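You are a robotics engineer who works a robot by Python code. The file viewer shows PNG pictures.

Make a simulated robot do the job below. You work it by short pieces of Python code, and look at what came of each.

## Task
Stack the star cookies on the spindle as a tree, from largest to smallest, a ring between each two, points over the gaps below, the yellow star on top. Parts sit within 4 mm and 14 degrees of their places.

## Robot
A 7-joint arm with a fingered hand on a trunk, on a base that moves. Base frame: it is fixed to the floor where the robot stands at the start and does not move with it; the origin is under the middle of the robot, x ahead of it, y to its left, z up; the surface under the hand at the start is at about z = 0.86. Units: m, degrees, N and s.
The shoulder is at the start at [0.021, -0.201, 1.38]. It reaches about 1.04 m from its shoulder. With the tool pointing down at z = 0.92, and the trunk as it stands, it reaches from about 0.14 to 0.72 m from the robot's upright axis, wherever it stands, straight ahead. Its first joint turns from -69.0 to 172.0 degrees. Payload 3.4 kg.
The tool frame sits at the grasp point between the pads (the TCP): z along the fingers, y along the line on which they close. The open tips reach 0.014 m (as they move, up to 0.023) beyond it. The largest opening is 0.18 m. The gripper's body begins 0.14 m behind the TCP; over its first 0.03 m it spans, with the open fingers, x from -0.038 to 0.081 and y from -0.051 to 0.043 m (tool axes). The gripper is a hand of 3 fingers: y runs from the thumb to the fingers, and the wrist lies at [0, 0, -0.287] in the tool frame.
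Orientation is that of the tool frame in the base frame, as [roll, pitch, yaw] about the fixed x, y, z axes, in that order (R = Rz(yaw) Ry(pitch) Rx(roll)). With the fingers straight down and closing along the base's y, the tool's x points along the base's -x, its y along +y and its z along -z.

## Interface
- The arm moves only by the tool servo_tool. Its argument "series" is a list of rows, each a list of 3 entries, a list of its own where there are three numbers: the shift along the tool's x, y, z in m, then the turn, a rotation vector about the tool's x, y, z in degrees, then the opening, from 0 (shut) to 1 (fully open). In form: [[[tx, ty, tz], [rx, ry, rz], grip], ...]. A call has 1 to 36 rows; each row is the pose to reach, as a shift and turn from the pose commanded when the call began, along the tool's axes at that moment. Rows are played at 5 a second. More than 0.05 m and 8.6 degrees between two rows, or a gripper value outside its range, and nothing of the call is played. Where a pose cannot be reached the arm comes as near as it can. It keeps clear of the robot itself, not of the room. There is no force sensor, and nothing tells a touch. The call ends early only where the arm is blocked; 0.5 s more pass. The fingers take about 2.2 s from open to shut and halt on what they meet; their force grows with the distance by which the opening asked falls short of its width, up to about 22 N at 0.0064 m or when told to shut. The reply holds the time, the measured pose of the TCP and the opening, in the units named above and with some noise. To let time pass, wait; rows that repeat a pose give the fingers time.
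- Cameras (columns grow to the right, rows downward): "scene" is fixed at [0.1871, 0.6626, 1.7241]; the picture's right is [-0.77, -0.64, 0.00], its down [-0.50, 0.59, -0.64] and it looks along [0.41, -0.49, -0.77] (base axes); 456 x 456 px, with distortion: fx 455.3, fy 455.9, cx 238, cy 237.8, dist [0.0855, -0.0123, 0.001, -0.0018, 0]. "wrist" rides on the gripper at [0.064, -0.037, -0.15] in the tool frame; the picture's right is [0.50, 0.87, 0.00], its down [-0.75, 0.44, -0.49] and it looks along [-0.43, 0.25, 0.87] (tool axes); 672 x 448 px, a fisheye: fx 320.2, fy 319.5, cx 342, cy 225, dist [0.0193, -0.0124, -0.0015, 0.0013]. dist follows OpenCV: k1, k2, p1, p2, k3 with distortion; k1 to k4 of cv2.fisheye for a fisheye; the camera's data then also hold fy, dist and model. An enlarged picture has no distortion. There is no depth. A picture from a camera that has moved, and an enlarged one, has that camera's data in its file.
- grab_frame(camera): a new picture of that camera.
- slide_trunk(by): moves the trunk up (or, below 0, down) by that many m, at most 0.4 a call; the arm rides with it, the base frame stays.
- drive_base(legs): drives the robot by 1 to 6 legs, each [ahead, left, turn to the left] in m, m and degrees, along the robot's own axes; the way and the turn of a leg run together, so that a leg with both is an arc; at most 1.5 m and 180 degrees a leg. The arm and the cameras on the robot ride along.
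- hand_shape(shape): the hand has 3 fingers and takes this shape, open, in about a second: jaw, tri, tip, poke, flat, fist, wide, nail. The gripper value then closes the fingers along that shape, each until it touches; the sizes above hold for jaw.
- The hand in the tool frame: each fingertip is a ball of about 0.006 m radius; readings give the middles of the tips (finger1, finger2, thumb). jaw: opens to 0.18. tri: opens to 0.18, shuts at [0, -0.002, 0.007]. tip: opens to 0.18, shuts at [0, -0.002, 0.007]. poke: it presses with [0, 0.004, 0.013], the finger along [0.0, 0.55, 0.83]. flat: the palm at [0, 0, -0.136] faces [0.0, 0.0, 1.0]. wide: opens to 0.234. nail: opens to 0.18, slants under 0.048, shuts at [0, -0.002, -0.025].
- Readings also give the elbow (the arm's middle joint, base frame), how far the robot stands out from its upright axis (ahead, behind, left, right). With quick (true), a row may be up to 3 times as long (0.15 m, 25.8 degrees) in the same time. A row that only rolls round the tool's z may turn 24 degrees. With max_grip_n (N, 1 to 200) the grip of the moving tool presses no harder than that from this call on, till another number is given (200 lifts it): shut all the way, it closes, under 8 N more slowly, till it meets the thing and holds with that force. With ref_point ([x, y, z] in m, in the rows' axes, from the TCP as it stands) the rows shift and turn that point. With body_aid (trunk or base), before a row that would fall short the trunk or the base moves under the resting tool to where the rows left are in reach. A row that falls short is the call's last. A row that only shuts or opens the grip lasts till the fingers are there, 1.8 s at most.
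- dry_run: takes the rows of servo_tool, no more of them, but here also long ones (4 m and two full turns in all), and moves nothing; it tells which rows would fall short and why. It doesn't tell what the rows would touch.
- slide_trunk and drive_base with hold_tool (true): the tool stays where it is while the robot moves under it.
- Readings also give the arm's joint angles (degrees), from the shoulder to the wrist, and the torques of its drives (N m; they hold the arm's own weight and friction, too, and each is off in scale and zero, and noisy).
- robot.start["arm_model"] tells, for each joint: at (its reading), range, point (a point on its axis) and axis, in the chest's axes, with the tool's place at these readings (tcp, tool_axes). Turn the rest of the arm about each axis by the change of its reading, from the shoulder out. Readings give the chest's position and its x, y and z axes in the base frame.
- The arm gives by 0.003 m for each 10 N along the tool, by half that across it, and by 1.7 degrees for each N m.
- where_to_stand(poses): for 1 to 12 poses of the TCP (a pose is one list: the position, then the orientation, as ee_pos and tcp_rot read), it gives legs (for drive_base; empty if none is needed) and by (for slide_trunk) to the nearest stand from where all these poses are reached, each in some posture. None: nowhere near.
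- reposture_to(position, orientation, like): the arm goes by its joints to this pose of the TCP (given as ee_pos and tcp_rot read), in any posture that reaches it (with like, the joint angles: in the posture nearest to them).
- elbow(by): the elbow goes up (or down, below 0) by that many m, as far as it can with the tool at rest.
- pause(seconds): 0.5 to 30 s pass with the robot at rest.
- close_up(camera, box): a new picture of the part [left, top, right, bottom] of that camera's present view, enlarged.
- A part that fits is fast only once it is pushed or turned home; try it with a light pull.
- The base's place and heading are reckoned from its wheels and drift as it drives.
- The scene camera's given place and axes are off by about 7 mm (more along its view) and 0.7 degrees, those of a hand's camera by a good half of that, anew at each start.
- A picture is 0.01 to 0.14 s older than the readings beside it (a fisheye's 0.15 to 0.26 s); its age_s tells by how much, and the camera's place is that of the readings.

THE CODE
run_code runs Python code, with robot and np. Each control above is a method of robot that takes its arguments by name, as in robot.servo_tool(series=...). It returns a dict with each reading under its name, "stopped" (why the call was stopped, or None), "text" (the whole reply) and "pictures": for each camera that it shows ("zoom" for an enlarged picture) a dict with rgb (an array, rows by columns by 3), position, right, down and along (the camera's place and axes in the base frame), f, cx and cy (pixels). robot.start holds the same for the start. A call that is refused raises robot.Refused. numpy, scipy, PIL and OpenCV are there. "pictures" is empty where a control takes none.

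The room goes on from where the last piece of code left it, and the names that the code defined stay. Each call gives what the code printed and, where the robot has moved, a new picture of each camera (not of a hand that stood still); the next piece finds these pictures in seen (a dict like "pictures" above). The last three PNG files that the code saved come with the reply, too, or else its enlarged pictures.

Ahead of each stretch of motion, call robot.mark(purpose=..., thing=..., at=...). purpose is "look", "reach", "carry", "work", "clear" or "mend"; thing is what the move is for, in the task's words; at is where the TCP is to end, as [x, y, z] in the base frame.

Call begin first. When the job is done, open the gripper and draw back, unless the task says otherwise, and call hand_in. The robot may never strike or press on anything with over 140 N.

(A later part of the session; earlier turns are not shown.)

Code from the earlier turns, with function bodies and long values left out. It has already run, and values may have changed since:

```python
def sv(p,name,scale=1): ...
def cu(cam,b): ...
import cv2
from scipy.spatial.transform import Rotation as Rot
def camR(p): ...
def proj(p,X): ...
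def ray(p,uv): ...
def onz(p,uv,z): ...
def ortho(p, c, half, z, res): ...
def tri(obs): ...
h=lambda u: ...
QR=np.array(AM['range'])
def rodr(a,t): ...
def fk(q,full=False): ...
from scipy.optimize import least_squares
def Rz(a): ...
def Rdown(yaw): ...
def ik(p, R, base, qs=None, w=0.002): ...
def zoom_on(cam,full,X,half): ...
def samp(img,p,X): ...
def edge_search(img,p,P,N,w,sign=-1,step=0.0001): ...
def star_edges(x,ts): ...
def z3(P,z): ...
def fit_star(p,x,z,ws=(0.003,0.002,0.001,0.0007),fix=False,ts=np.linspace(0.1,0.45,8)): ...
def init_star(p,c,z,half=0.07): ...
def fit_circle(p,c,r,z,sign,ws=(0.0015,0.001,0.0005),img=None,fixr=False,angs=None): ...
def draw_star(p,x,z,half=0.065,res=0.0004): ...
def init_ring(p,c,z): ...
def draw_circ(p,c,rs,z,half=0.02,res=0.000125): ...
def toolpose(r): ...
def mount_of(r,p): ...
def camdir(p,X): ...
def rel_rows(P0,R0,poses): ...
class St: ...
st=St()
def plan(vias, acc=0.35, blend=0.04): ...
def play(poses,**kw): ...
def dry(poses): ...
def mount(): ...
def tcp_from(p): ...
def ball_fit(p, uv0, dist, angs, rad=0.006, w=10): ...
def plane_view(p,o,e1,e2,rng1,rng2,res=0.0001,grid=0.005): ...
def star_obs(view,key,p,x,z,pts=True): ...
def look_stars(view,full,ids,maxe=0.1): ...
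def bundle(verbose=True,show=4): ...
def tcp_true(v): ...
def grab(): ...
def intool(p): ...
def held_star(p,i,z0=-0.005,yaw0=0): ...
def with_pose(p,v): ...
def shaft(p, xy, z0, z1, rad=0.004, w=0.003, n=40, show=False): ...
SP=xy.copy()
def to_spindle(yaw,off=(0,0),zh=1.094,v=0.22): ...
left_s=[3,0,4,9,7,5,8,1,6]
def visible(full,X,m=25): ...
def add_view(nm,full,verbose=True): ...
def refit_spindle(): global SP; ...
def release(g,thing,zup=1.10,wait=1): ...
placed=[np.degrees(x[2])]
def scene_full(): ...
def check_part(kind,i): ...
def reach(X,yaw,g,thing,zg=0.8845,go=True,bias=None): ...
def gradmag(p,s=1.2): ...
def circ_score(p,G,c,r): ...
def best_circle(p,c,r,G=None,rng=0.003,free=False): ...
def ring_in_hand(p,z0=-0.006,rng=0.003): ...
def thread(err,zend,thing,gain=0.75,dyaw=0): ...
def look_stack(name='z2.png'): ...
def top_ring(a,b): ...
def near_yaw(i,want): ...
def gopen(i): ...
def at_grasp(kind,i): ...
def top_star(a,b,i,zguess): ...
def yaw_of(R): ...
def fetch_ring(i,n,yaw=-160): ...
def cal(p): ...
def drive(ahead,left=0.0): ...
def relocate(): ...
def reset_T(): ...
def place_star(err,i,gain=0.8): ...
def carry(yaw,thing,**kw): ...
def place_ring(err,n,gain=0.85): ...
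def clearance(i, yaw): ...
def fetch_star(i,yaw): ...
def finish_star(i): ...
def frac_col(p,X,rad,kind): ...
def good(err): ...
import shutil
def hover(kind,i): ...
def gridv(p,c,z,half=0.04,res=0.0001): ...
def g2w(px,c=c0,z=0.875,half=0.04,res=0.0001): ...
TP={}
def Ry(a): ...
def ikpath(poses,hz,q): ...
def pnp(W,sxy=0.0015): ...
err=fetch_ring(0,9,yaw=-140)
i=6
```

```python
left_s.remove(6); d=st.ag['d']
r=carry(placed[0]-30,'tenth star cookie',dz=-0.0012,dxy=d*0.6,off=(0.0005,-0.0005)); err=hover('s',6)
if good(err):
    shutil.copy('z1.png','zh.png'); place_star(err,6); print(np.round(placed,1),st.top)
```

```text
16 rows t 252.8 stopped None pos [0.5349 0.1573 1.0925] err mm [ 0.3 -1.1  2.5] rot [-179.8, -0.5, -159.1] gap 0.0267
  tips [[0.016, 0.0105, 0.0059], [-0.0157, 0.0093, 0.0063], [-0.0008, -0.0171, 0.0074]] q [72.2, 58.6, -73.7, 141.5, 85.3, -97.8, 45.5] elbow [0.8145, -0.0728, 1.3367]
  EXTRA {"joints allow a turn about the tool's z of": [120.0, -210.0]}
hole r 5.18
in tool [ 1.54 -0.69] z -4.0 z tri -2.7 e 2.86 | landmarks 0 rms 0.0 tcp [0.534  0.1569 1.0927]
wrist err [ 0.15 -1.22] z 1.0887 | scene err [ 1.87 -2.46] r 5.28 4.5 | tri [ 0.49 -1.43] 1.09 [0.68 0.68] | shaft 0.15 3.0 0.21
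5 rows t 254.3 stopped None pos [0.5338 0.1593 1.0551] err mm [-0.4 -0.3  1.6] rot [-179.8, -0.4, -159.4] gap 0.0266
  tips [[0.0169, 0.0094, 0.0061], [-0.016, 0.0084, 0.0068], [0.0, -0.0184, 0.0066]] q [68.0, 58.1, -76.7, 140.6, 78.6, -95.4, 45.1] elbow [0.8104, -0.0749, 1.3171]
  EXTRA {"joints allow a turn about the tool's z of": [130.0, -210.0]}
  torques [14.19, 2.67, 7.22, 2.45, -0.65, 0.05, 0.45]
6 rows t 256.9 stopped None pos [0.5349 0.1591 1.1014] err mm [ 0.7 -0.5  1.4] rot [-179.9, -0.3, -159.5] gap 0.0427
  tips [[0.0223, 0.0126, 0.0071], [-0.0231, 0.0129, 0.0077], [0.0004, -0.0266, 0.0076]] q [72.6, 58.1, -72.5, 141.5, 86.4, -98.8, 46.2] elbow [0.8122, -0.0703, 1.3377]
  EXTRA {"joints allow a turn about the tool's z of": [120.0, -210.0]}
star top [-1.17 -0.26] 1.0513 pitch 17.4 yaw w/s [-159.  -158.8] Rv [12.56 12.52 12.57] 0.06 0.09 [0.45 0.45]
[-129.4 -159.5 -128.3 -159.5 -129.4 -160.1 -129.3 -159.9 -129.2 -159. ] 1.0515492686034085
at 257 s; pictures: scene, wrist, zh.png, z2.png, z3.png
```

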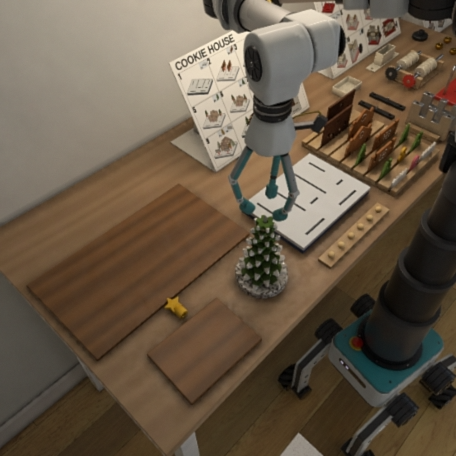

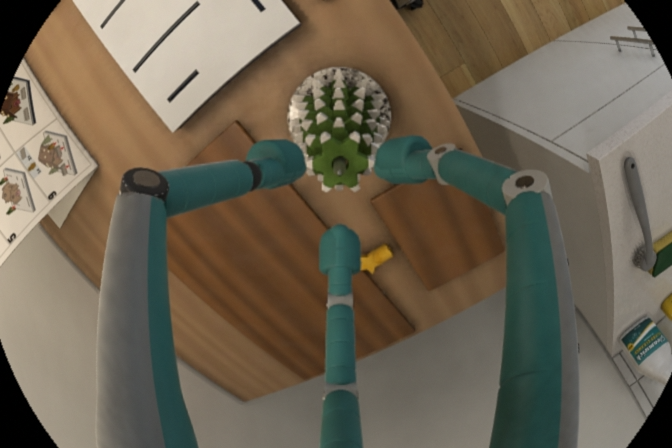

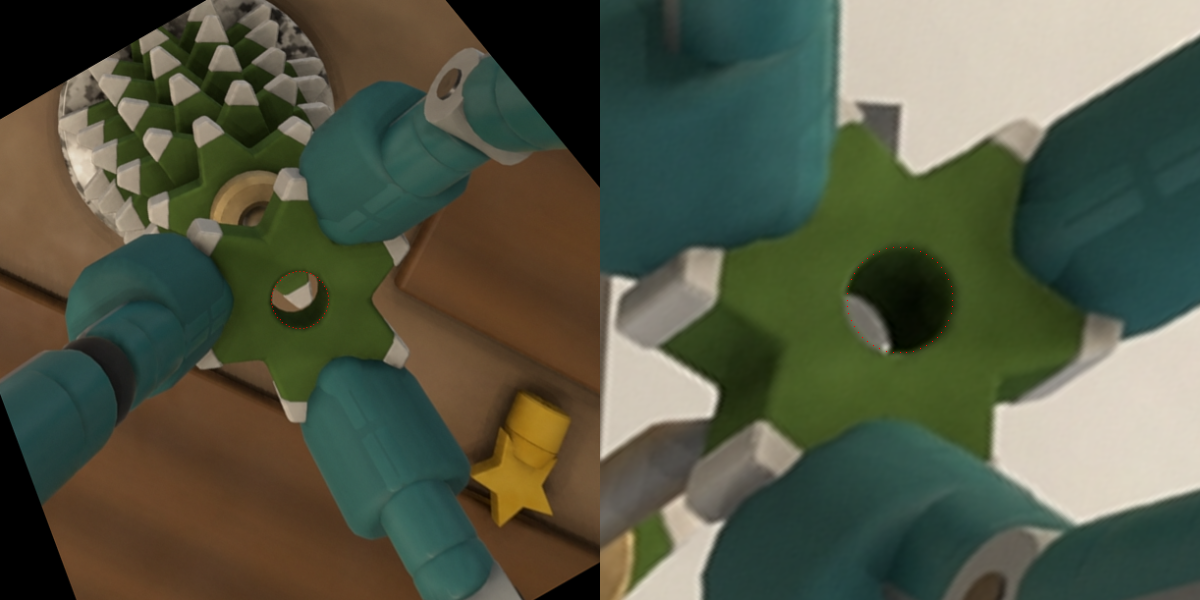

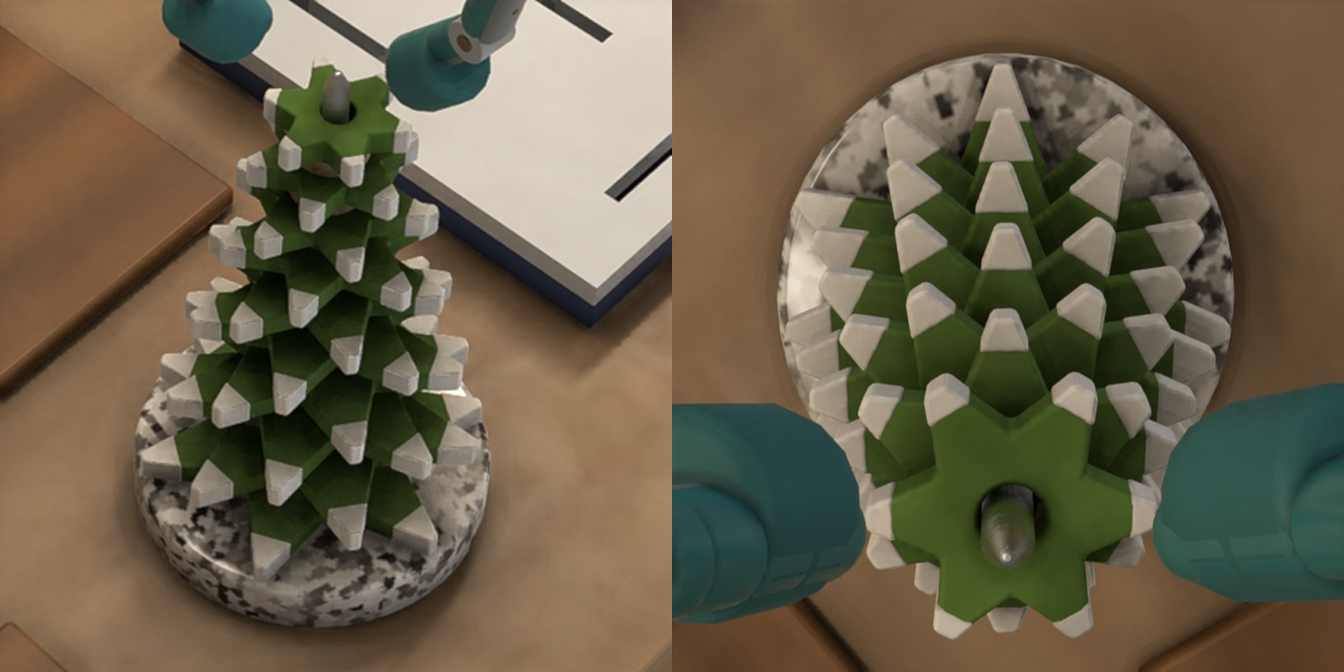

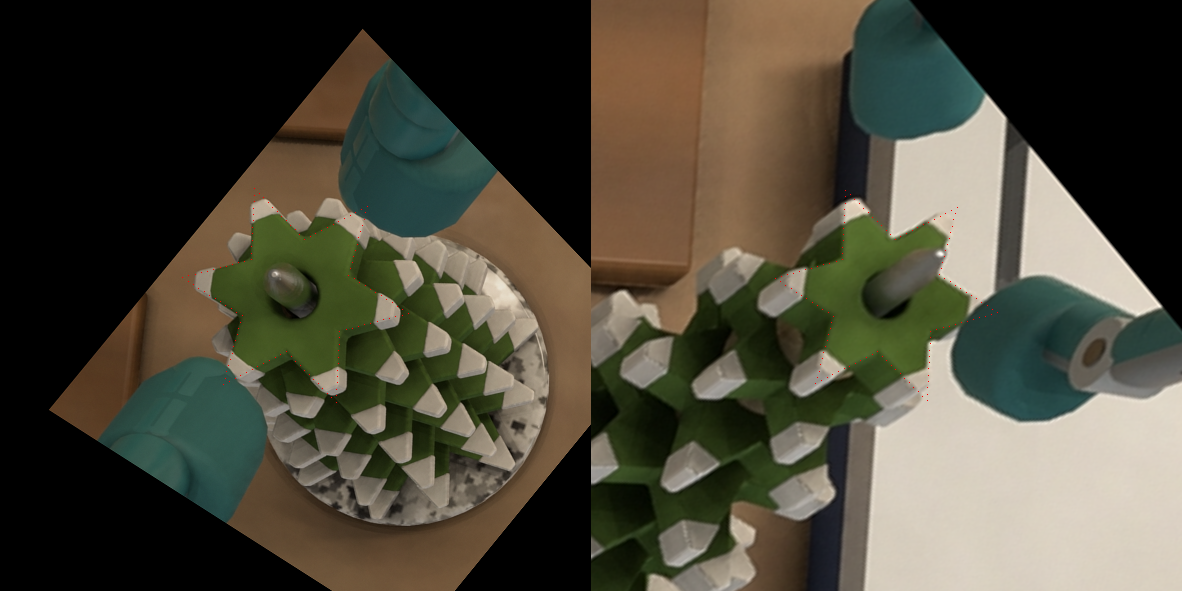

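```python
# yellow star's model: u to the top point, v left, w plate normal; origin at the star's centre
Ro,Ri,TH=0.0204,0.0101,0.007
POLY=np.array([[(Ro if k%2==0 else Ri)*np.cos(k*np.pi/5),(Ro if k%2==0 else Ri)*np.sin(k*np.pi/5)] for k in range(10)])
idx=dict(top=0,vUL=1,L=2,vL=3,vR=7,R=8,vUR=9)
def f(y):
    R=Rot.from_rotvec(y[3:6]).as_matrix(); return np.concatenate([y[:3]+R@np.r_[POLY[k]*(y[6] if k%2==0 else y[7]),TH/2]-TP[n] for n,k in idx.items()])*1e3
s=least_squares(f,[0.6285,0.344,0.875,0,0,0,1,1],x_scale=1e-3); YP=s.x[:3]; YR=Rot.from_rotvec(s.x[3:6]).as_matrix(); print(YP,Rot.from_matrix(YR).as_euler('xyz',degrees=True),s.x[6:]*[Ro,Ri],np.abs(s.fun).max())
Ro,Ri=s.x[6]*Ro,s.x[7]*Ri; POLY=np.array([[(Ro if k%2==0 else Ri)*np.cos(k*np.pi/5),(Ro if k%2==0 else Ri)*np.sin(k*np.pi/5)] for k in range(10)])
UB=-0.0347
def model_pts():
    P=[]
    for w in (TH/2,-TH/2):
        for k in range(10):
            for t in np.linspace(0,1,8,endpoint=False): P.append(np.r_[POLY[k]*(1-t)+POLY[(k+1)%10]*t,w])
    a=np.linspace(0,2*np.pi,36,endpoint=False)
    for u,r_ in ((UB,0.0048),(UB+0.001,0.012),(-0.018,0.012)): P+=list(np.c_[np.full(36,u),r_*np.cos(a),r_*np.sin(a)])
    return np.array(P)
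def draw_model(p,P,R,scale=1,crop=None):
    im=cv2.resize(p['rgb'],None,fx=scale,fy=scale,interpolation=cv2.INTER_CUBIC).copy(); uv=(proj(p,P+model_pts()@R.T)+0.5)*scale-0.5
    for q in uv: cv2.circle(im,(int(round(q[0])),int(round(q[1]))),1,(255,0,0),-1)
    return im
ys2=with_pose(cu('scene',[140,268,216,344]),'S'); sv(draw_model(ys2,YP,YR,2),'z1.png')
OUT=np.vstack([POLY[:5],[[-0.0172,0.012],[UB,0.012],[UB,-0.012],[-0.0172,-0.012]],POLY[6:]])
def dist2(q):
    a=OUT; b=np.roll(OUT,-1,0); t=np.clip(((q-a)*(b-a)).sum(1)/((b-a)**2).sum(1),0,1); c=a+(b-a)*t[:,None]; d=np.linalg.norm(q-c,axis=1); k=d.argmin(); return d[k],c[k]
rb=0.0062
e1=(POLY[6]-POLY[7]); e2=(POLY[8]-POLY[7]); e1/=np.linalg.norm(e1); e2/=np.linalg.norm(e2); bis=(e1+e2)/np.linalg.norm(e1+e2); T_=POLY[7]+bis*rb/np.sin(np.arccos(e1@e2)/2)
from scipy.optimize import brentq
for d in (0.004,0.006,0.007,0.008,0.009,0.010,0.012):
    ub=T_[0]-d; vb=brentq(lambda v:dist2(np.array([ub,v]))[0]-rb,0.0135,0.03); B_=np.array([ub,vb]); U_=T_+Rz(-60)[:2,:2]@(B_-T_); C_=(T_+B_+U_)/3; g_,cu_=dist2(U_)
    print(d,'T',(T_*1e3).round(1),'B',(B_*1e3).round(1),'U',(U_*1e3).round(1),'gap',round((g_-rb)*1e3,2),'contact',(cu_*1e3).round(1),'B contact',(dist2(B_)[1]*1e3).round(1),'centre',(C_*1e3).round(1),'r',round(np.linalg.norm(U_-C_)*1e3,1),'dir',round(np.degrees(np.arctan2(*(U_-C_)[::-1])),1))
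```

```text
[0.62851987 0.34403433 0.87467084] [ 0.59478822 -2.90218357 -4.31086854] [0.02039619 0.01026614] 0.5507285459661615
0.004 T [ -5.3 -16.4] B [-9.3 17.1] U [21.7  3.8] gap -2.23 contact [19.9  0.2] B contact [-10.4  11. ] centre [2.3 1.5] r 19.5 dir 6.8
0.006 T [ -5.3 -16.4] B [-11.3  17.4] U [21.   5.7] gap -0.85 contact [18.6  0.9] B contact [-12.4  11.3] centre [1.4 2.2] r 19.8 dir 10.1
0.007 T [ -5.3 -16.4] B [-12.3  17.6] U [20.6  6.6] gap -0.16 contact [17.9  1.2] B contact [-13.4  11.5] centre [1.  2.6] r 20.0 dir 11.6
0.008 T [ -5.3 -16.4] B [-13.3  17.7] U [20.2  7.6] gap 0.53 contact [17.2  1.6] B contact [-14.4  11.6] centre [0.5 3. ] r 20.3 dir 13.2
0.009 T [ -5.3 -16.4] B [-14.3  17.9] U [19.9  8.5] gap 1.22 contact [16.6  1.9] B contact [-15.4  11.8] centre [0.1 3.3] r 20.5 dir 14.7
0.01 T [ -5.3 -16.4] B [-15.3  18.1] U [19.5  9.5] gap 1.91 contact [15.9  2.2] B contact [-16.4  12. ] centre [-0.4  3.7] r 20.7 dir 16.2
0.012 T [ -5.3 -16.4] B [-17.3  18.2] U [18.6 11.3] gap 3.12 contact [14.5  3. ] B contact [-17.3  12. ] centre [-1.3  4.4] r 21.1 dir 19.1
at 257 s; pictures: z1.png
```

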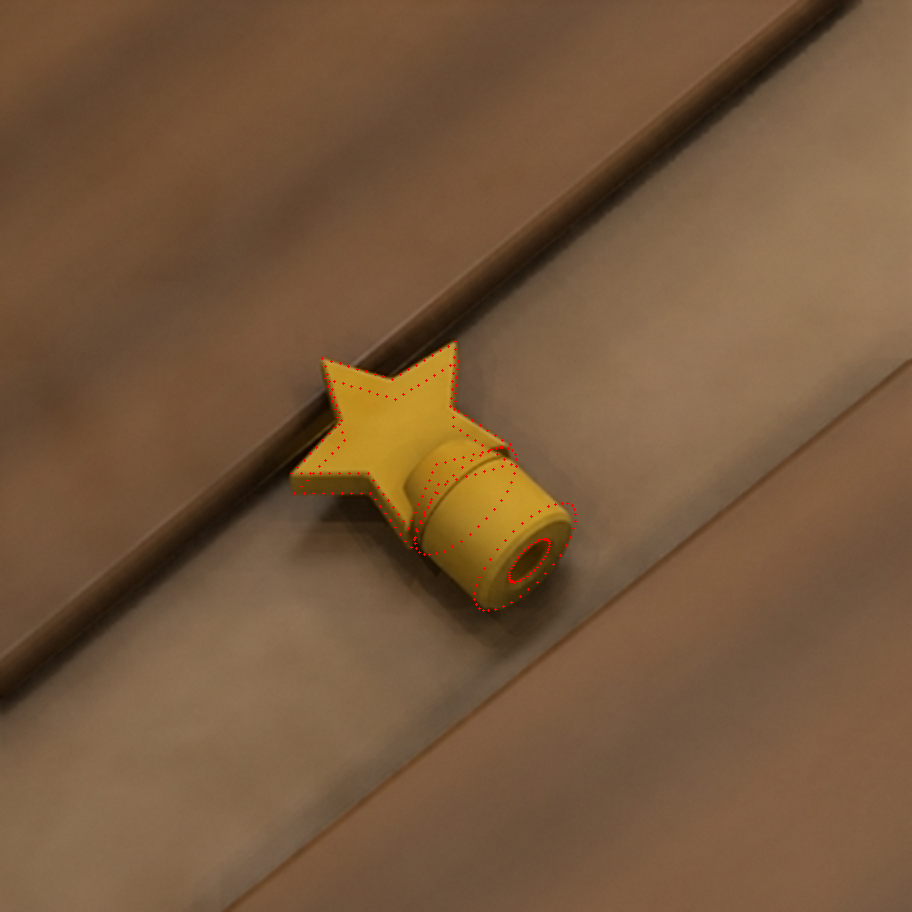

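```python
bs=(0.2592+0.006,-0.1707+0.002,75.2)
def grasp_pose(mirror,which,tilt=6.0):
    m=-1 if mirror else 1; udir=yaw_of(YR)+m*14.0; C=YP+YR@np.array([0.0003,m*0.00315,0])
    psi=udir-dict(th=90,f1=-30,f2=-150)[which]
    R=Rz(udir)@Ry(-tilt)@Rz(-udir)@Rdown(psi)
    Ub=np.r_[C[:2]+0.0204*np.array([np.cos(np.radians(udir)),np.sin(np.radians(udir))]),0.8722+0.0047]   # U ball
    cen=Ub-Rz(udir)@Ry(-tilt)@np.array([0.0204,0,0])
    return cen-R@np.array([0.002,0,0.0072]),R
def upright(Pg,Rg,al,zb,YPh=None,YRh=None):
    # tool pose with the star upright, socket's bottom centre at (SP, zb), hand pointing to azimuth al
    Rrel=Rg.T@YR if YRh is None else YRh; prel=Rg.T@(YP-Pg) if YPh is None else YPh
    Ro_=Rz(al)@Ry(-90); R=Ro_@Rrel.T; return np.r_[SP,zb]-R@(prel+Rrel@np.array([UB,0,0])),R
qn=np.array(st.last['joint angles'])
for mirror in (False,True):
  for which in ('th','f1','f2'):
    Pg,Rg=grasp_pose(mirror,which); qg=ikpath([(Pg,Rg)],1.383,qn)[0]
    if qg[1]>1: print(mirror,which,'pick fails'); continue
    for al in (125,145,165):
        Pf,Rf=upright(Pg,Rg,al,1.08); rv=Rot.from_matrix(Rf@Rg.T).as_rotvec(); p1=Pg+[0,0,0.10]; p2=Pf+[0,0,0.03]
        poses=[(p1,Rg)]+[(p1+(p2-p1)*s_+[0,0,0.05*np.sin(np.pi*s_)],Rot.from_rotvec(rv*s_).as_matrix()@Rg) for s_ in np.linspace(0,1,13)[1:]]+[(Pf-[0,0,0.03],Rf)]
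        o=ikpath(poses,1.383,qg[0]); Q=np.array([x[0] for x in o]); dq=np.abs(np.diff(Q,axis=0))
        print(mirror,which,al,'rot',np.degrees(np.linalg.norm(rv)).round(),'err',round(max(x[1] for x in o),1),'margin',round(min(x[2] for x in o)),'step',dq.max().round(),'pick',qg[0].round(),'end',Q[-1].round(),'elbow',o[-1][3].round(2))
```

```text
False th 125 rot 143.0 err 21.2 margin 0 step 87.0 pick [ 67.  40. -92.  93.  66. -78. -57.] end [  19.   86.  -72.  115. -135.  -48.   -5.] elbow [ 0.84 -0.27  1.34]
False th 145 rot 157.0 err 12.8 margin 0 step 90.0 pick [ 67.  40. -92.  93.  66. -78. -57.] end [ -66.  114.    8.  105. -135.  -67.    4.] elbow [ 0.84 -0.14  1.42]
False th 165 rot 172.0 err 0.0 margin 2 step 74.0 pick [ 67.  40. -92.  93.  66. -78. -57.] end [  -4.   53.  -19.   89.  -33.   82. -124.] elbow [ 0.76 -0.27  1.14]
False f1 125 rot 143.0 err 63.1 margin 0 step 45.0 pick [  29.   -3.   -8.   82.   -5. -109.  132.] end [-33.  14.  29. 133. 112. -62. -27.] elbow [ 0.52 -0.4   1.06]
False f1 145 rot 157.0 err 31.1 margin 0 step 63.0 pick [  29.   -3.   -8.   82.   -5. -109.  132.] end [-21.  27.  25. 119. 124. -77. -28.] elbow [ 0.62 -0.34  1.06]
False f1 165 rot 172.0 err 4.2 margin 0 step 56.0 pick [  29.   -3.   -8.   82.   -5. -109.  132.] end [ -6.  41.   9. 102. 135. -89. -34.] elbow [ 0.71 -0.27  1.1 ]
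False f2 125 rot 143.0 err 21.6 margin 0 step 89.0 pick [ 67.  40. -91.  93.  66. -78.  63.] end [  21.   87.  -74.  115. -135.  -48.  115.] elbow [ 0.84 -0.27  1.34]
False f2 145 rot 157.0 err 11.7 margin 0 step 94.0 pick [ 67.  40. -91.  93.  66. -78.  63.] end [ -66.  115.    8.  105. -135.  -67.  124.] elbow [ 0.84 -0.14  1.42]
False f2 165 rot 172.0 err 0.0 margin 2 step 68.0 pick [ 67.  40. -91.  93.  66. -78.  63.] end [ 18.  71. -59.  93.  -8.  73. -24.] elbow [ 0.82 -0.23  1.25]
True th 125 rot 143.0 err 62.1 margin 0 step 153.0 pick [ 69.  39. -93.  91.  70. -79. -30.] end [  16.   86.  -70.  116. -131.  -48.   19.] elbow [ 0.84 -0.28  1.34]
True th 145 rot 157.0 err 11.7 margin 0 step 107.0 pick [ 69.  39. -93.  91.  70. -79. -30.] end [ -66.  113.    8.  106. -133.  -66.   30.] elbow [ 0.84 -0.14  1.42]
True th 165 rot 172.0 err 24.4 margin 0 step 99.0 pick [ 69.  39. -93.  91.  70. -79. -30.] end [ -66.  126.    8.   96. -141.  -78.   41.] elbow [ 0.82 -0.07  1.45]
True f1 125 rot 143.0 err 27.7 margin 0 step 92.0 pick [  74.   38. -101.   92.   73.  -75. -148.] end [  15.   86.  -69.  115. -131.  -48. -101.] elbow [ 0.84 -0.28  1.34]
True f1 145 rot 157.0 err 13.1 margin 0 step 141.0 pick [  74.   38. -101.   92.   73.  -75. -148.] end [ -66.  113.    8.  105. -133.  -66.  -90.] elbow [ 0.84 -0.14  1.42]
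True f1 165 rot 172.0 err 26.0 margin 0 step 99.0 pick [  74.   38. -101.   92.   73.  -75. -148.] end [ -66.  126.    8.   96. -141.  -77.  -79.] elbow [ 0.82 -0.07  1.45]
True f2 125 rot 143.0 err 69.2 margin 0 step 78.0 pick [ 68.  39. -93.  92.  69. -80.  90.] end [ -33.   10.   30.  134.  109.  -62. -117.] elbow [ 0.5  -0.4   1.05]
True f2 145 rot 157.0 err 11.4 margin 0 step 106.0 pick [ 68.  39. -93.  92.  69. -80.  90.] end [ -66.  114.    7.  105. -133.  -66.  150.] elbow [ 0.84 -0.14  1.42]
True f2 165 rot 172.0 err 24.5 margin 0 step 92.0 pick [ 68.  39. -93.  92.  69. -80.  90.] end [ -66.  126.    8.   96. -141.  -78.  161.] elbow [ 0.82 -0.06  1.45]
at 257 s; pictures: none, as the robot has not moved
```

```python
bs0=bs
for mirror,which in ((False,'th'),(True,'th'),(False,'f2'),(True,'f2')):
    bs=bs0; Pg,Rg=grasp_pose(mirror,which); qg=ikpath([(Pg,Rg)],1.383,qn)[0]
    for D,al in ((0.22,70),(0.28,60),(0.28,70),(0.33,65)):
        bs=bs0; hv=np.array([np.cos(np.radians(bs[2])),np.sin(np.radians(bs[2])),0])
        Pf,Rf=upright(Pg,Rg,al,1.08); rv=Rot.from_matrix(Rf@Rg.T).as_rotvec(); p1=np.r_[Pg[:2],1.14]; Rs=lambda s_:Rot.from_rotvec(rv*s_).as_matrix()@Rg
        o1=ikpath([(Pg+(p1-Pg)*s_,Rs(0.3*s_)) for s_ in (0.3,0.6,1)],1.383,qg[0])
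        bs=(bs0[0]-D*hv[0],bs0[1]-D*hv[1],bs0[2]); p1b=p1-D*hv; p2=Pf+[0,0,0.02]
        o=ikpath([(p1b+(p2-p1b)*s_,Rs(0.3+0.7*s_)) for s_ in np.linspace(0,1,10)]+[(Pf-[0,0,0.03],Rf)],1.383,o1[-1][0]); o=o1+o
        Q=np.array([x[0] for x in o]); dq=np.abs(np.diff(Q,axis=0))
        print(mirror,which,D,al,'rot',np.degrees(np.linalg.norm(rv)).round(),'err',round(max(x[1] for x in o),1),'margin',round(min(x[2] for x in o)),'step',dq.max().round(),'minJ6',np.abs(Q[:,5]).min().round(),'end',Q[-1].round(),'elbow',o[-1][3].round(2),'wrist',o[-1][4].round(2))
bs=bs0
```

```text
False th 0.22 70 rot 109.0 err 0.0 margin 12 step 69.0 minJ6 55.0 end [  7.  38. -49. 109. -68. -55. -94.] elbow [ 0.63 -0.41  1.07] wrist [ 0.43 -0.12  1.07]
False th 0.28 60 rot 104.0 err 0.0 margin 8 step 67.0 minJ6 61.0 end [  14.   26.  -48.   97.  -66.  -61. -100.] elbow [ 0.56 -0.41  1.05] wrist [ 0.38 -0.1   1.07]
False th 0.28 70 rot 109.0 err 0.0 margin 14 step 66.0 minJ6 53.0 end [ 16.  36. -52. 101. -65. -53. -92.] elbow [ 0.62 -0.42  1.08] wrist [ 0.43 -0.12  1.07]
False th 0.33 65 rot 106.0 err 0.0 margin 15 step 71.0 minJ6 56.0 end [ 22.  30. -53.  92. -62. -56. -94.] elbow [ 0.58 -0.42  1.07] wrist [ 0.41 -0.11  1.07]
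True th 0.22 70 rot 109.0 err 0.0 margin 11 step 81.0 minJ6 53.0 end [  3.  32. -43. 108. -70. -53. -71.] elbow [ 0.6  -0.43  1.05] wrist [ 0.42 -0.11  1.07]
True th 0.28 60 rot 104.0 err 0.0 margin 8 step 81.0 minJ6 60.0 end [ 12.  22. -43.  97. -69. -60. -75.] elbow [ 0.53 -0.41  1.03] wrist [ 0.38 -0.09  1.07]
True th 0.28 70 rot 109.0 err 0.0 margin 13 step 78.0 minJ6 51.0 end [ 11.  30. -44. 100. -67. -51. -69.] elbow [ 0.59 -0.43  1.05] wrist [ 0.42 -0.11  1.07]
True th 0.33 65 rot 106.0 err 0.0 margin 10 step 67.0 minJ6 54.0 end [ 19.  25. -47.  91. -65. -54. -70.] elbow [ 0.55 -0.43  1.05] wrist [ 0.4  -0.1   1.07]
False f2 0.22 70 rot 109.0 err 0.0 margin 11 step 77.0 minJ6 50.0 end [  2.  34. -42. 109. -70. -50.  23.] elbow [ 0.61 -0.43  1.06] wrist [ 0.43 -0.12  1.07]
False f2 0.28 60 rot 104.0 err 0.0 margin 7 step 71.0 minJ6 57.0 end [ 11.  23. -43.  98. -69. -57.  18.] elbow [ 0.54 -0.42  1.03] wrist [ 0.39 -0.1   1.07]
False f2 0.28 70 rot 109.0 err 0.0 margin 13 step 73.0 minJ6 47.0 end [ 11.  32. -43. 101. -67. -47.  24.] elbow [ 0.59 -0.44  1.06] wrist [ 0.43 -0.12  1.07]
False f2 0.33 65 rot 106.0 err 0.0 margin 14 step 77.0 minJ6 51.0 end [ 18.  26. -46.  92. -65. -51.  23.] elbow [ 0.56 -0.43  1.06] wrist [ 0.41 -0.11  1.07]
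True f2 0.22 70 rot 109.0 err 0.0 margin 10 step 82.0 minJ6 51.0 end [  1.  31. -41. 109. -71. -51.  49.] elbow [ 0.59 -0.43  1.05] wrist [ 0.43 -0.12  1.07]
True f2 0.28 60 rot 104.0 err 0.0 margin 7 step 80.0 minJ6 59.0 end [ 11.  21. -42.  97. -70. -59.  45.] elbow [ 0.53 -0.41  1.03] wrist [ 0.38 -0.09  1.07]
True f2 0.28 70 rot 109.0 err 0.0 margin 12 step 78.0 minJ6 49.0 end [ 10.  30. -42. 100. -67. -49.  50.] elbow [ 0.58 -0.44  1.05] wrist [ 0.43 -0.12  1.07]
True f2 0.33 65 rot 106.0 err 0.0 margin 9 step 64.0 minJ6 53.0 end [ 18.  25. -45.  91. -66. -53.  50.] elbow [ 0.55 -0.43  1.05] wrist [ 0.4  -0.11  1.07]
at 257 s; pictures: none, as the robot has not moved
```

```python
def track(poses,q,b,hz=1.383,W=np.ones(7)):
    Rb=Rz(b[2]); out=[]
    for p,R in poses:
        pc=Rb.T@(np.array(p)-[b[0],b[1],hz])-[0,-0.006,0]; Rc=Rb.T@R
        for it in range(60):
            a,B,P,A=fk(q,True); e=np.r_[pc-a,Rot.from_matrix(Rc@B.T).as_rotvec()]
            if np.linalg.norm(e)<1e-5: break
            e*=min(1,0.03/np.linalg.norm(e)); J=np.vstack([np.cross(A,a-P).T,A.T])*W
            q=np.clip(q+np.degrees(W*(J.T@np.linalg.solve(J@J.T+1e-5*np.eye(6),e))),QR[:,0],QR[:,1])
        w=lambda x:Rb@(x+[0,-0.006,0])+[b[0],b[1],hz]
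        out.append((q.copy(),np.linalg.norm(e),w(P[3]),w(P[5])))
    return out
lin=lambda a,b,Ra,Rb_,n=12:[(a+(b-a)*s_,Rot.from_rotvec(Rot.from_matrix(Rb_@Ra.T).as_rotvec()*s_).as_matrix()@Ra) for s_ in np.linspace(0,1,n)[1:]]
o=track(lin(st.P,np.array([0.68,0.329,0.885]),st.R,Rdown(-125.5)),qn,bs0); print('check vs [61 45 -82 89 70 -77 -24]',o[-1][0].round(),o[-1][2].round(2))
hv=np.array([np.cos(np.radians(bs0[2])),np.sin(np.radians(bs0[2])),0])
for mirror,which in ((False,'th'),(True,'th'),(False,'f2')):
  Pg,Rg=grasp_pose(mirror,which); og=track(lin(st.P,Pg,st.R,Rg),qn,bs0)
  for D,al in ((0.22,70),(0.28,65),(0.28,75)):
    Pf,Rf=upright(Pg,Rg,al,1.08); rv=Rot.from_matrix(Rf@Rg.T).as_rotvec(); p1=np.r_[Pg[:2],1.14]; R1_=Rot.from_rotvec(rv*0.3).as_matrix()@Rg
    o1=track(lin(Pg,p1,Rg,R1_),og[-1][0],bs0); b2=(bs0[0]-D*hv[0],bs0[1]-D*hv[1],bs0[2])
    o2=track(lin(p1-D*hv,Pf+[0,0,0.02],R1_,Rf)+lin(Pf+[0,0,0.02],Pf-[0,0,0.03],Rf,Rf,4),o1[-1][0],b2); o=o1+o2; Q=np.array([x[0] for x in o])
    print(mirror,which,D,al,'err',round(max(x[1] for x in o),4),'margin',np.minimum(Q-QR[:,0],QR[:,1]-Q).min().round(),'step',np.abs(np.diff(Q,axis=0)).max().round(),'lift',o1[-1][0].round(),'end',Q[-1].round(),'elbow',o[-1][2].round(2))
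zr=with_pose(cu('scene',[295,80,445,230]),'S'); sv(zr,'z1.png',2)
```

```text
check vs [61 45 -82 89 70 -77 -24] [ 63.  46. -83.  91.  71. -78. -23.] [ 0.78 -0.02  1.26]
False th 0.22 70 err 0.0 margin 8.0 step 9.0 lift [  85.   46.  -91.  124.   54. -102.  -56.] end [  76.   40. -139.  112.  -38.  -99.  -59.] elbow [ 0.71 -0.19  1.29]
False th 0.28 65 err 0.0 margin 10.0 step 8.0 lift [  85.   45.  -91.  123.   55. -103.  -56.] end [  78.   34. -137.  104.  -28.  -97.  -57.] elbow [ 0.67 -0.22  1.3 ]
False th 0.28 75 err 0.0 margin 14.0 step 9.0 lift [  85.   47.  -91.  125.   53. -100.  -57.] end [  74.   44. -131.  104.  -43.  -83.  -58.] elbow [ 0.7  -0.27  1.29]
True th 0.22 70 err 0.0 margin 8.0 step 9.0 lift [  84.   45.  -89.  123.   56. -105.  -29.] end [  76.   39. -139.  113.  -35. -102.  -31.] elbow [ 0.7  -0.18  1.29]
True th 0.28 65 err 0.0 margin 8.0 step 8.0 lift [  84.   44.  -89.  122.   57. -106.  -28.] end [  78.   33. -137.  104.  -25. -100.  -29.] elbow [ 0.66 -0.21  1.29]
True th 0.28 75 err 0.0 margin 12.0 step 9.0 lift [  84.   46.  -89.  124.   55. -103.  -30.] end [  75.   43. -132.  104.  -40.  -86.  -31.] elbow [ 0.7  -0.26  1.29]
False f2 0.22 70 err 0.0 margin 9.0 step 9.0 lift [  78.   46.  -83.  124.   51. -106.   60.] end [  70.   44. -131.  112.  -42.  -95.   56.] elbow [ 0.72 -0.22  1.27]
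False f2 0.28 65 err 0.0 margin 8.0 step 8.0 lift [  78.   45.  -83.  123.   52. -107.   61.] end [  73.   38. -129.  104.  -33.  -94.   58.] elbow [ 0.68 -0.24  1.27]
False f2 0.28 75 err 0.0 margin 11.0 step 9.0 lift [  77.   47.  -82.  125.   50. -104.   59.] end [  69.   47. -123.  104.  -46.  -79.   58.] elbow [ 0.71 -0.29  1.27]
at 257 s; pictures: z1.png
```

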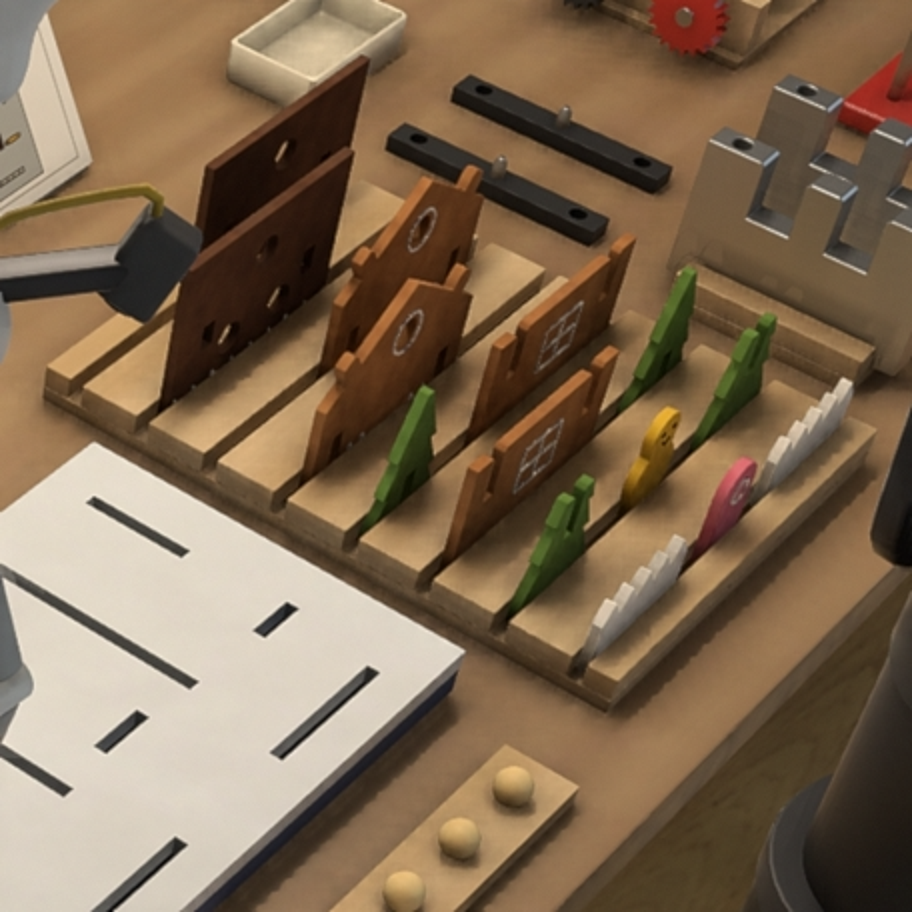

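```python
bs=bs0; Pg,Rg=grasp_pose(False,'th'); print(Pg,Rot.from_matrix(Rg).as_euler('xyz',degrees=True))
tgt=Pg+np.array([0.001,0,-0.0005]); g=0.225; P=st.P.copy(); d=tgt[:2]-P[:2]; d/=np.linalg.norm(d)
Rm=Rot.from_rotvec(0.4*Rot.from_matrix(Rg@st.R.T).as_rotvec()).as_matrix()@st.R
ps=plan([(np.r_[P[:2]+d*0.08,P[2]],Rm,g,0.22,0.04),(tgt+[0,0,0.06],Rg,g,0.22,0.035),(tgt+[0,0,0.015],Rg,g,0.1,0),(tgt,Rg,g,0.035)])
t=dry(ps); print(t)
if 'every row' in t:
    robot.mark(purpose='reach',thing='yellow star',at=tgt.tolist()); r=play(ps); print(r['joint torques'])
    WG=grab(); ZG=cu('wrist',[265,110,415,260]); sg=with_pose(cu('scene',[138,266,214,342]),'S')
    a=draw_model(cal(ZG),YP,YR,1.3); sv(a,'z1.png'); sv(draw_model(sg,YP,YR,2),'z2.png')
```

```text
[0.62808544 0.34901647 0.88192818] [-174.            0.          -80.31086854]
every row is in reach
17 rows t 260.9 stopped None pos [0.6287 0.3477 0.8812] err mm [-0.4 -1.3 -0.2] rot [-174.2, -0.4, -80.3] gap 0.0394
  tips [[0.0228, 0.0131, 0.0087], [-0.0225, 0.0132, 0.0083], [0.0005, -0.0266, 0.0077]] q [64.0, 38.9, -88.5, 91.2, 63.7, -79.2, -58.9] elbow [0.7377, 0.0176, 1.261]
  EXTRA {"joints allow a turn about the tool's z of": [300.0, -110.0]}
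[21.42, 2.37, 7.92, 3.14, -0.72, -0.02, 0.35]
at 261 s; pictures: scene, wrist, z1.png, z2.png
```

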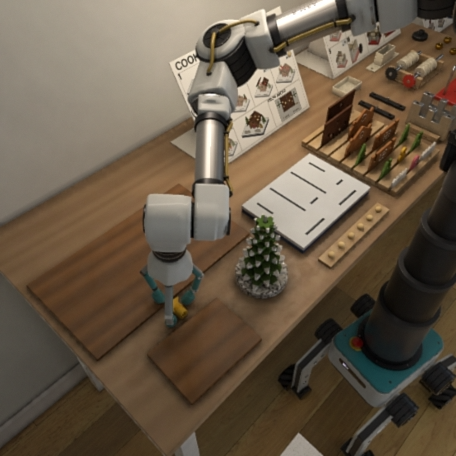

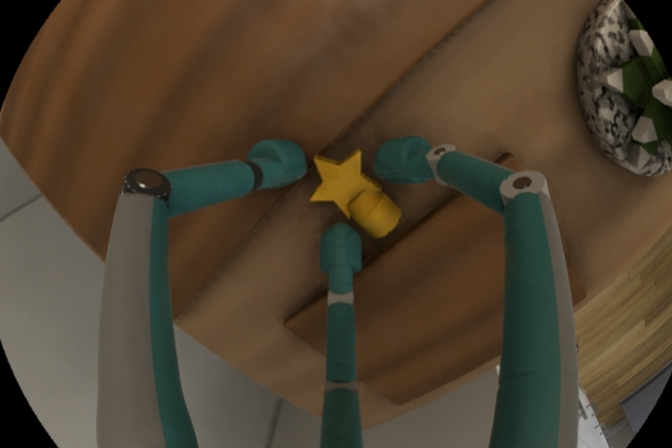

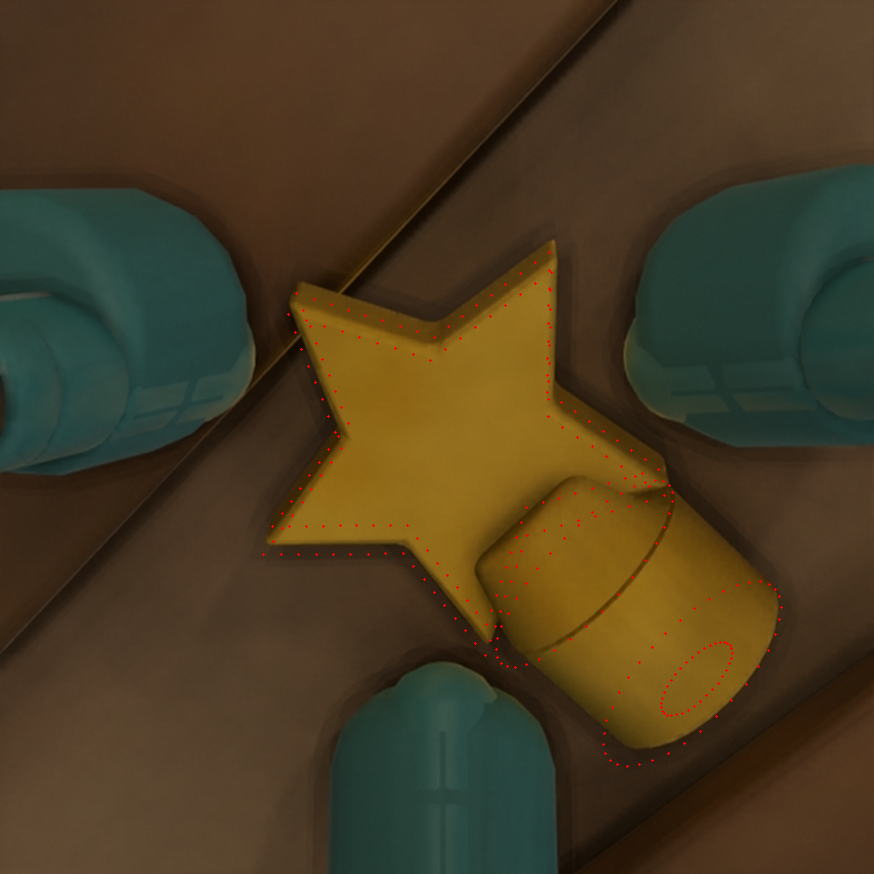

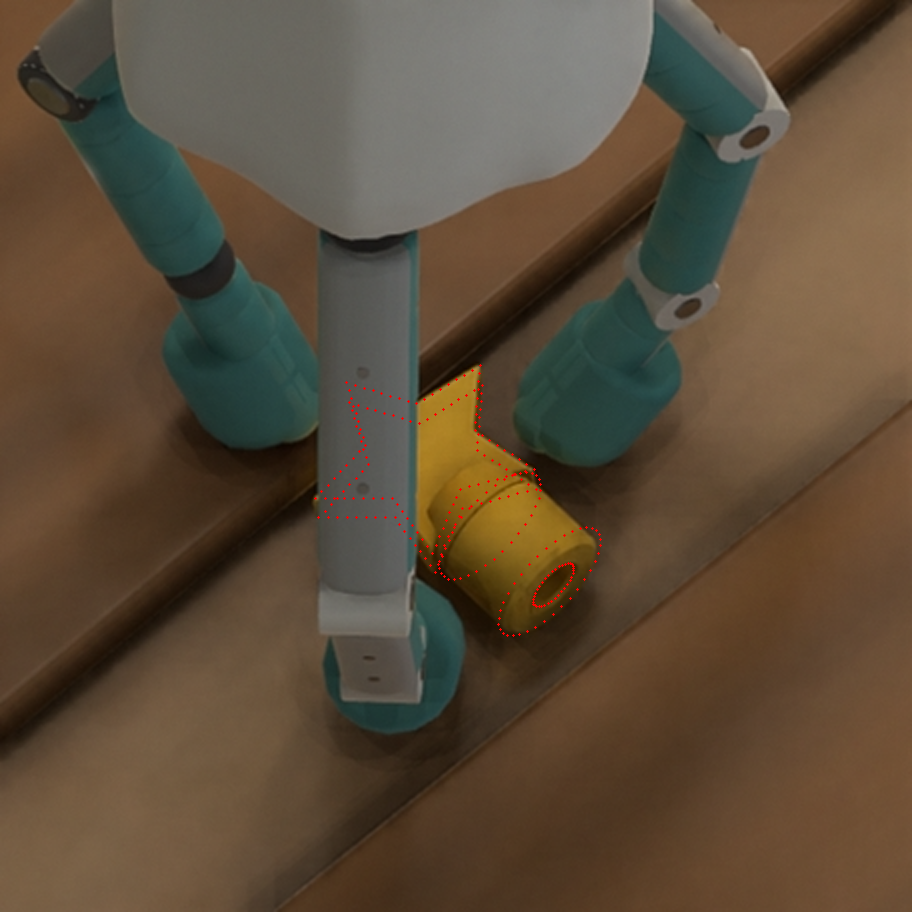

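```python
def tool_cam(p):
    mt,mR=mount(); q=dict(p); q['position']=mt+mR@st.cal[6:9]; q['right'],q['down'],q['along']=(mR@Rot.from_rotvec(st.cal[9:12]).as_matrix()).T; return q
def fit_corners(q,cs,P0,R0,sr=0.02,sp=0.01):
    def f(y):
        R=Rot.from_rotvec(y[3:]).as_matrix()@R0; out=[y[3:]/sr,(y[:3]-P0)/sp]
        for k,uv in cs.items(): out.append((proj(q,y[:3]+R@np.r_[POLY[k],TH/2])-uv)/1.5)
        return np.concatenate(out)
    s=least_squares(f,np.r_[P0,0,0,0],x_scale=1e-3,loss='soft_l1'); return s.x[:3],Rot.from_rotvec(s.x[3:]).as_matrix()@R0,np.abs(s.fun[6:]).max()*1.5
sc=lambda d,k:{i:(np.array(v)+.5)/k-.5 for i,v in d.items()}
cs=sc({0:(290,301),1:(341,437),2:(267,543),3:(408,544),7:(553,404),8:(556,257),9:(437,346)},1.3)
q=tool_cam(ZG); Pn,Rn=Rg.T@(YP-Pg),Rg.T@YR
Pt,Rt,e=fit_corners(q,cs,Pn,Rn,sr=0.006); print('nominal',(Pn*1e3).round(2),'seen',(Pt*1e3).round(2),e,Rot.from_matrix(Rt@Rn.T).as_rotvec(degrees=True).round(2))
print('hand should move (base, mm)',(Rg@(Pt-Pn)*1e3).round(2), tcp_from(WG)[0])
for nm,f_ in zip(('f1','f2','th'),r['fingertips']): print(nm,(Rt.T@(np.array(f_)+[0.002,0,0]-Pt)*1e3).round(1))
sv(draw_model(q,Pt,Rt,1.3),'z1.png')
```

```text
nominal [4.98 1.17 7.17] seen [ 6.73 -1.34  5.8 ] 2.8439805537198595 [-0.   -0.   -0.09]
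hand should move (base, mm) [ 2.61 -1.33  1.63] [0.62731177 0.34879518 0.88150562]
f1 [ -9.5 -21.   -3.7]
f2 [-20.5  23.   -3.2]
th [23.6 10.2 -0.5]
at 261 s; pictures: z1.png
```

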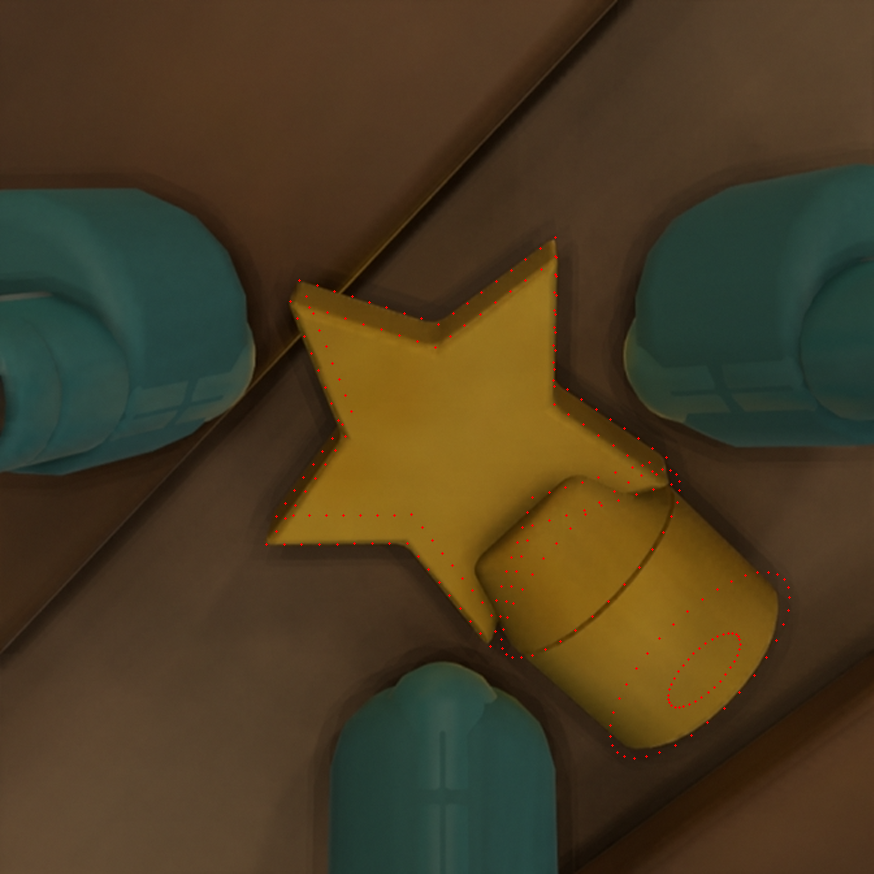

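```python
tgt=st.P+np.array([0.0012,-0.0006,0.0006])
robot.mark(purpose='reach',thing='yellow star',at=tgt.tolist())
r=play([(tgt,Rg,st.g),(tgt,Rg,0.0)],max_grip_n=8); print(r['joint torques'])
WG2=grab(); ZG2=cu('wrist',[265,110,415,260]); sg=with_pose(cu('scene',[138,266,214,342]),'S')
sv(ZG2,'z1.png',1.3); sv(draw_model(sg,YP,YR,2),'z2.png')
```

```text
2 rows t 262.3 stopped None pos [0.6293 0.3473 0.8827] err mm [-1.  -1.1  0.7] rot [-174.2, -0.4, -80.4] gap 0.021
  tips [[0.0157, 0.011, 0.0079], [-0.0119, 0.0025, 0.0063], [0.0004, -0.0143, 0.0067]] q [64.0, 39.1, -88.4, 91.4, 63.7, -79.2, -58.9] elbow [0.7404, 0.0181, 1.2617]
  EXTRA {"joints allow a turn about the tool's z of": [300.0, -110.0]}
[21.5, 2.3, 7.95, 2.79, -0.65, -0.04, 0.34]
at 262 s; pictures: scene, wrist, z1.png, z2.png
```

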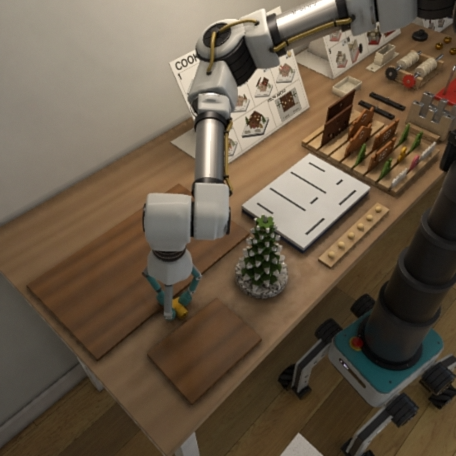

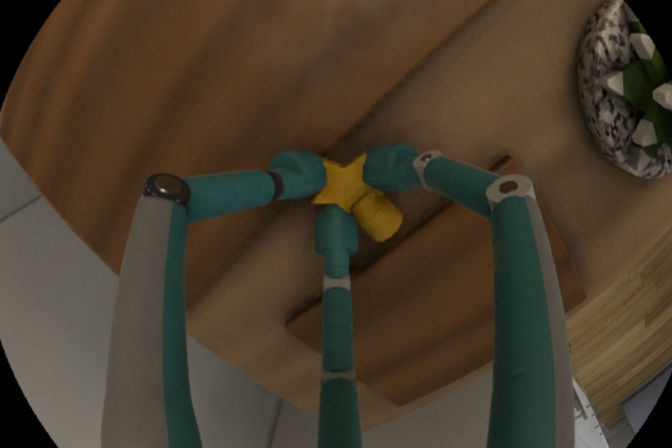

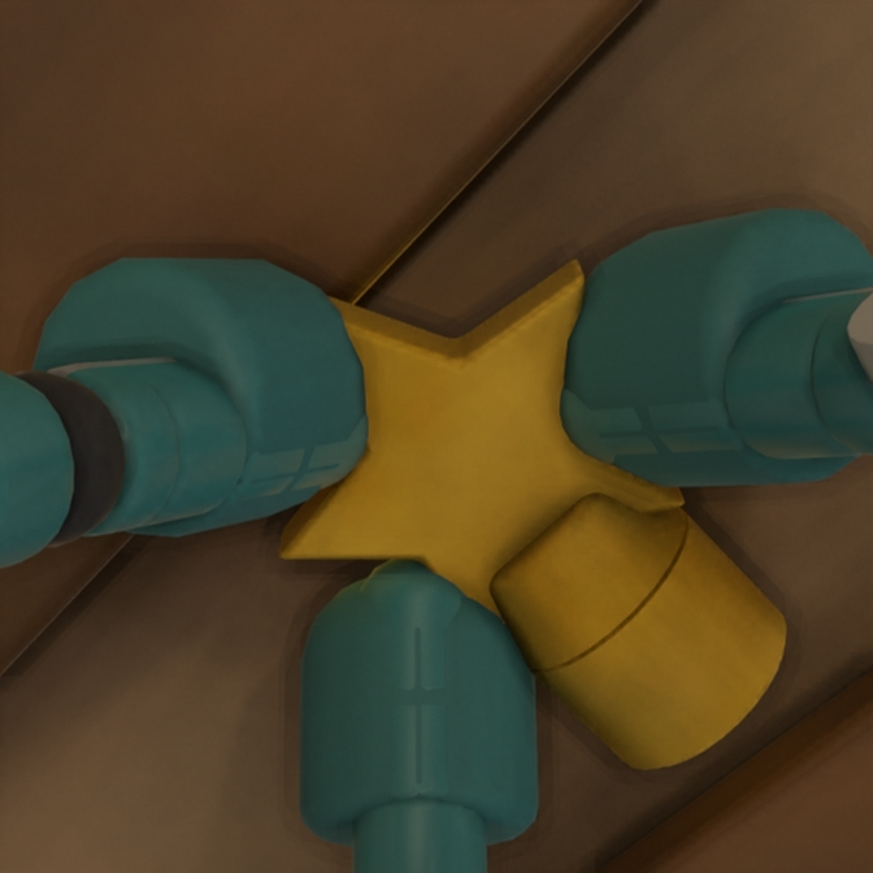

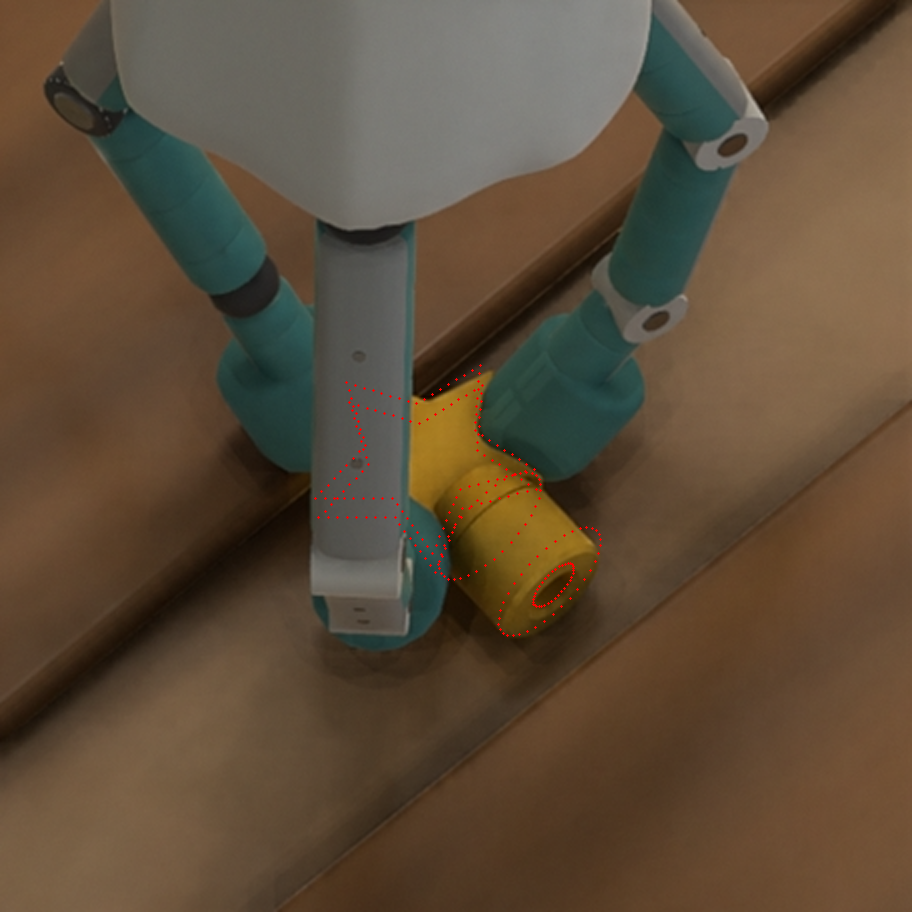

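```python
import inspect
ZG3=cu('wrist',[265,110,415,260])
print(ZG3['rgb'].shape,{k:v for k,v in ZG3.items() if k!='rgb'})
sv(ZG3,'zg3.png',1.3)
```

```text
(672, 672, 3) {'position': array([0.6609, 0.2873, 1.0358]), 'right': array([-0.7645, -0.6389, -0.0865]), 'down': array([-0.6046,  0.6639,  0.4401]), 'along': array([-0.2238,  0.3887, -0.8938]), 'f': 1350.2, 'cx': 344.9, 'cy': 518.6, 'age_s': 0.184}
at 262 s; pictures: zg3.png
```

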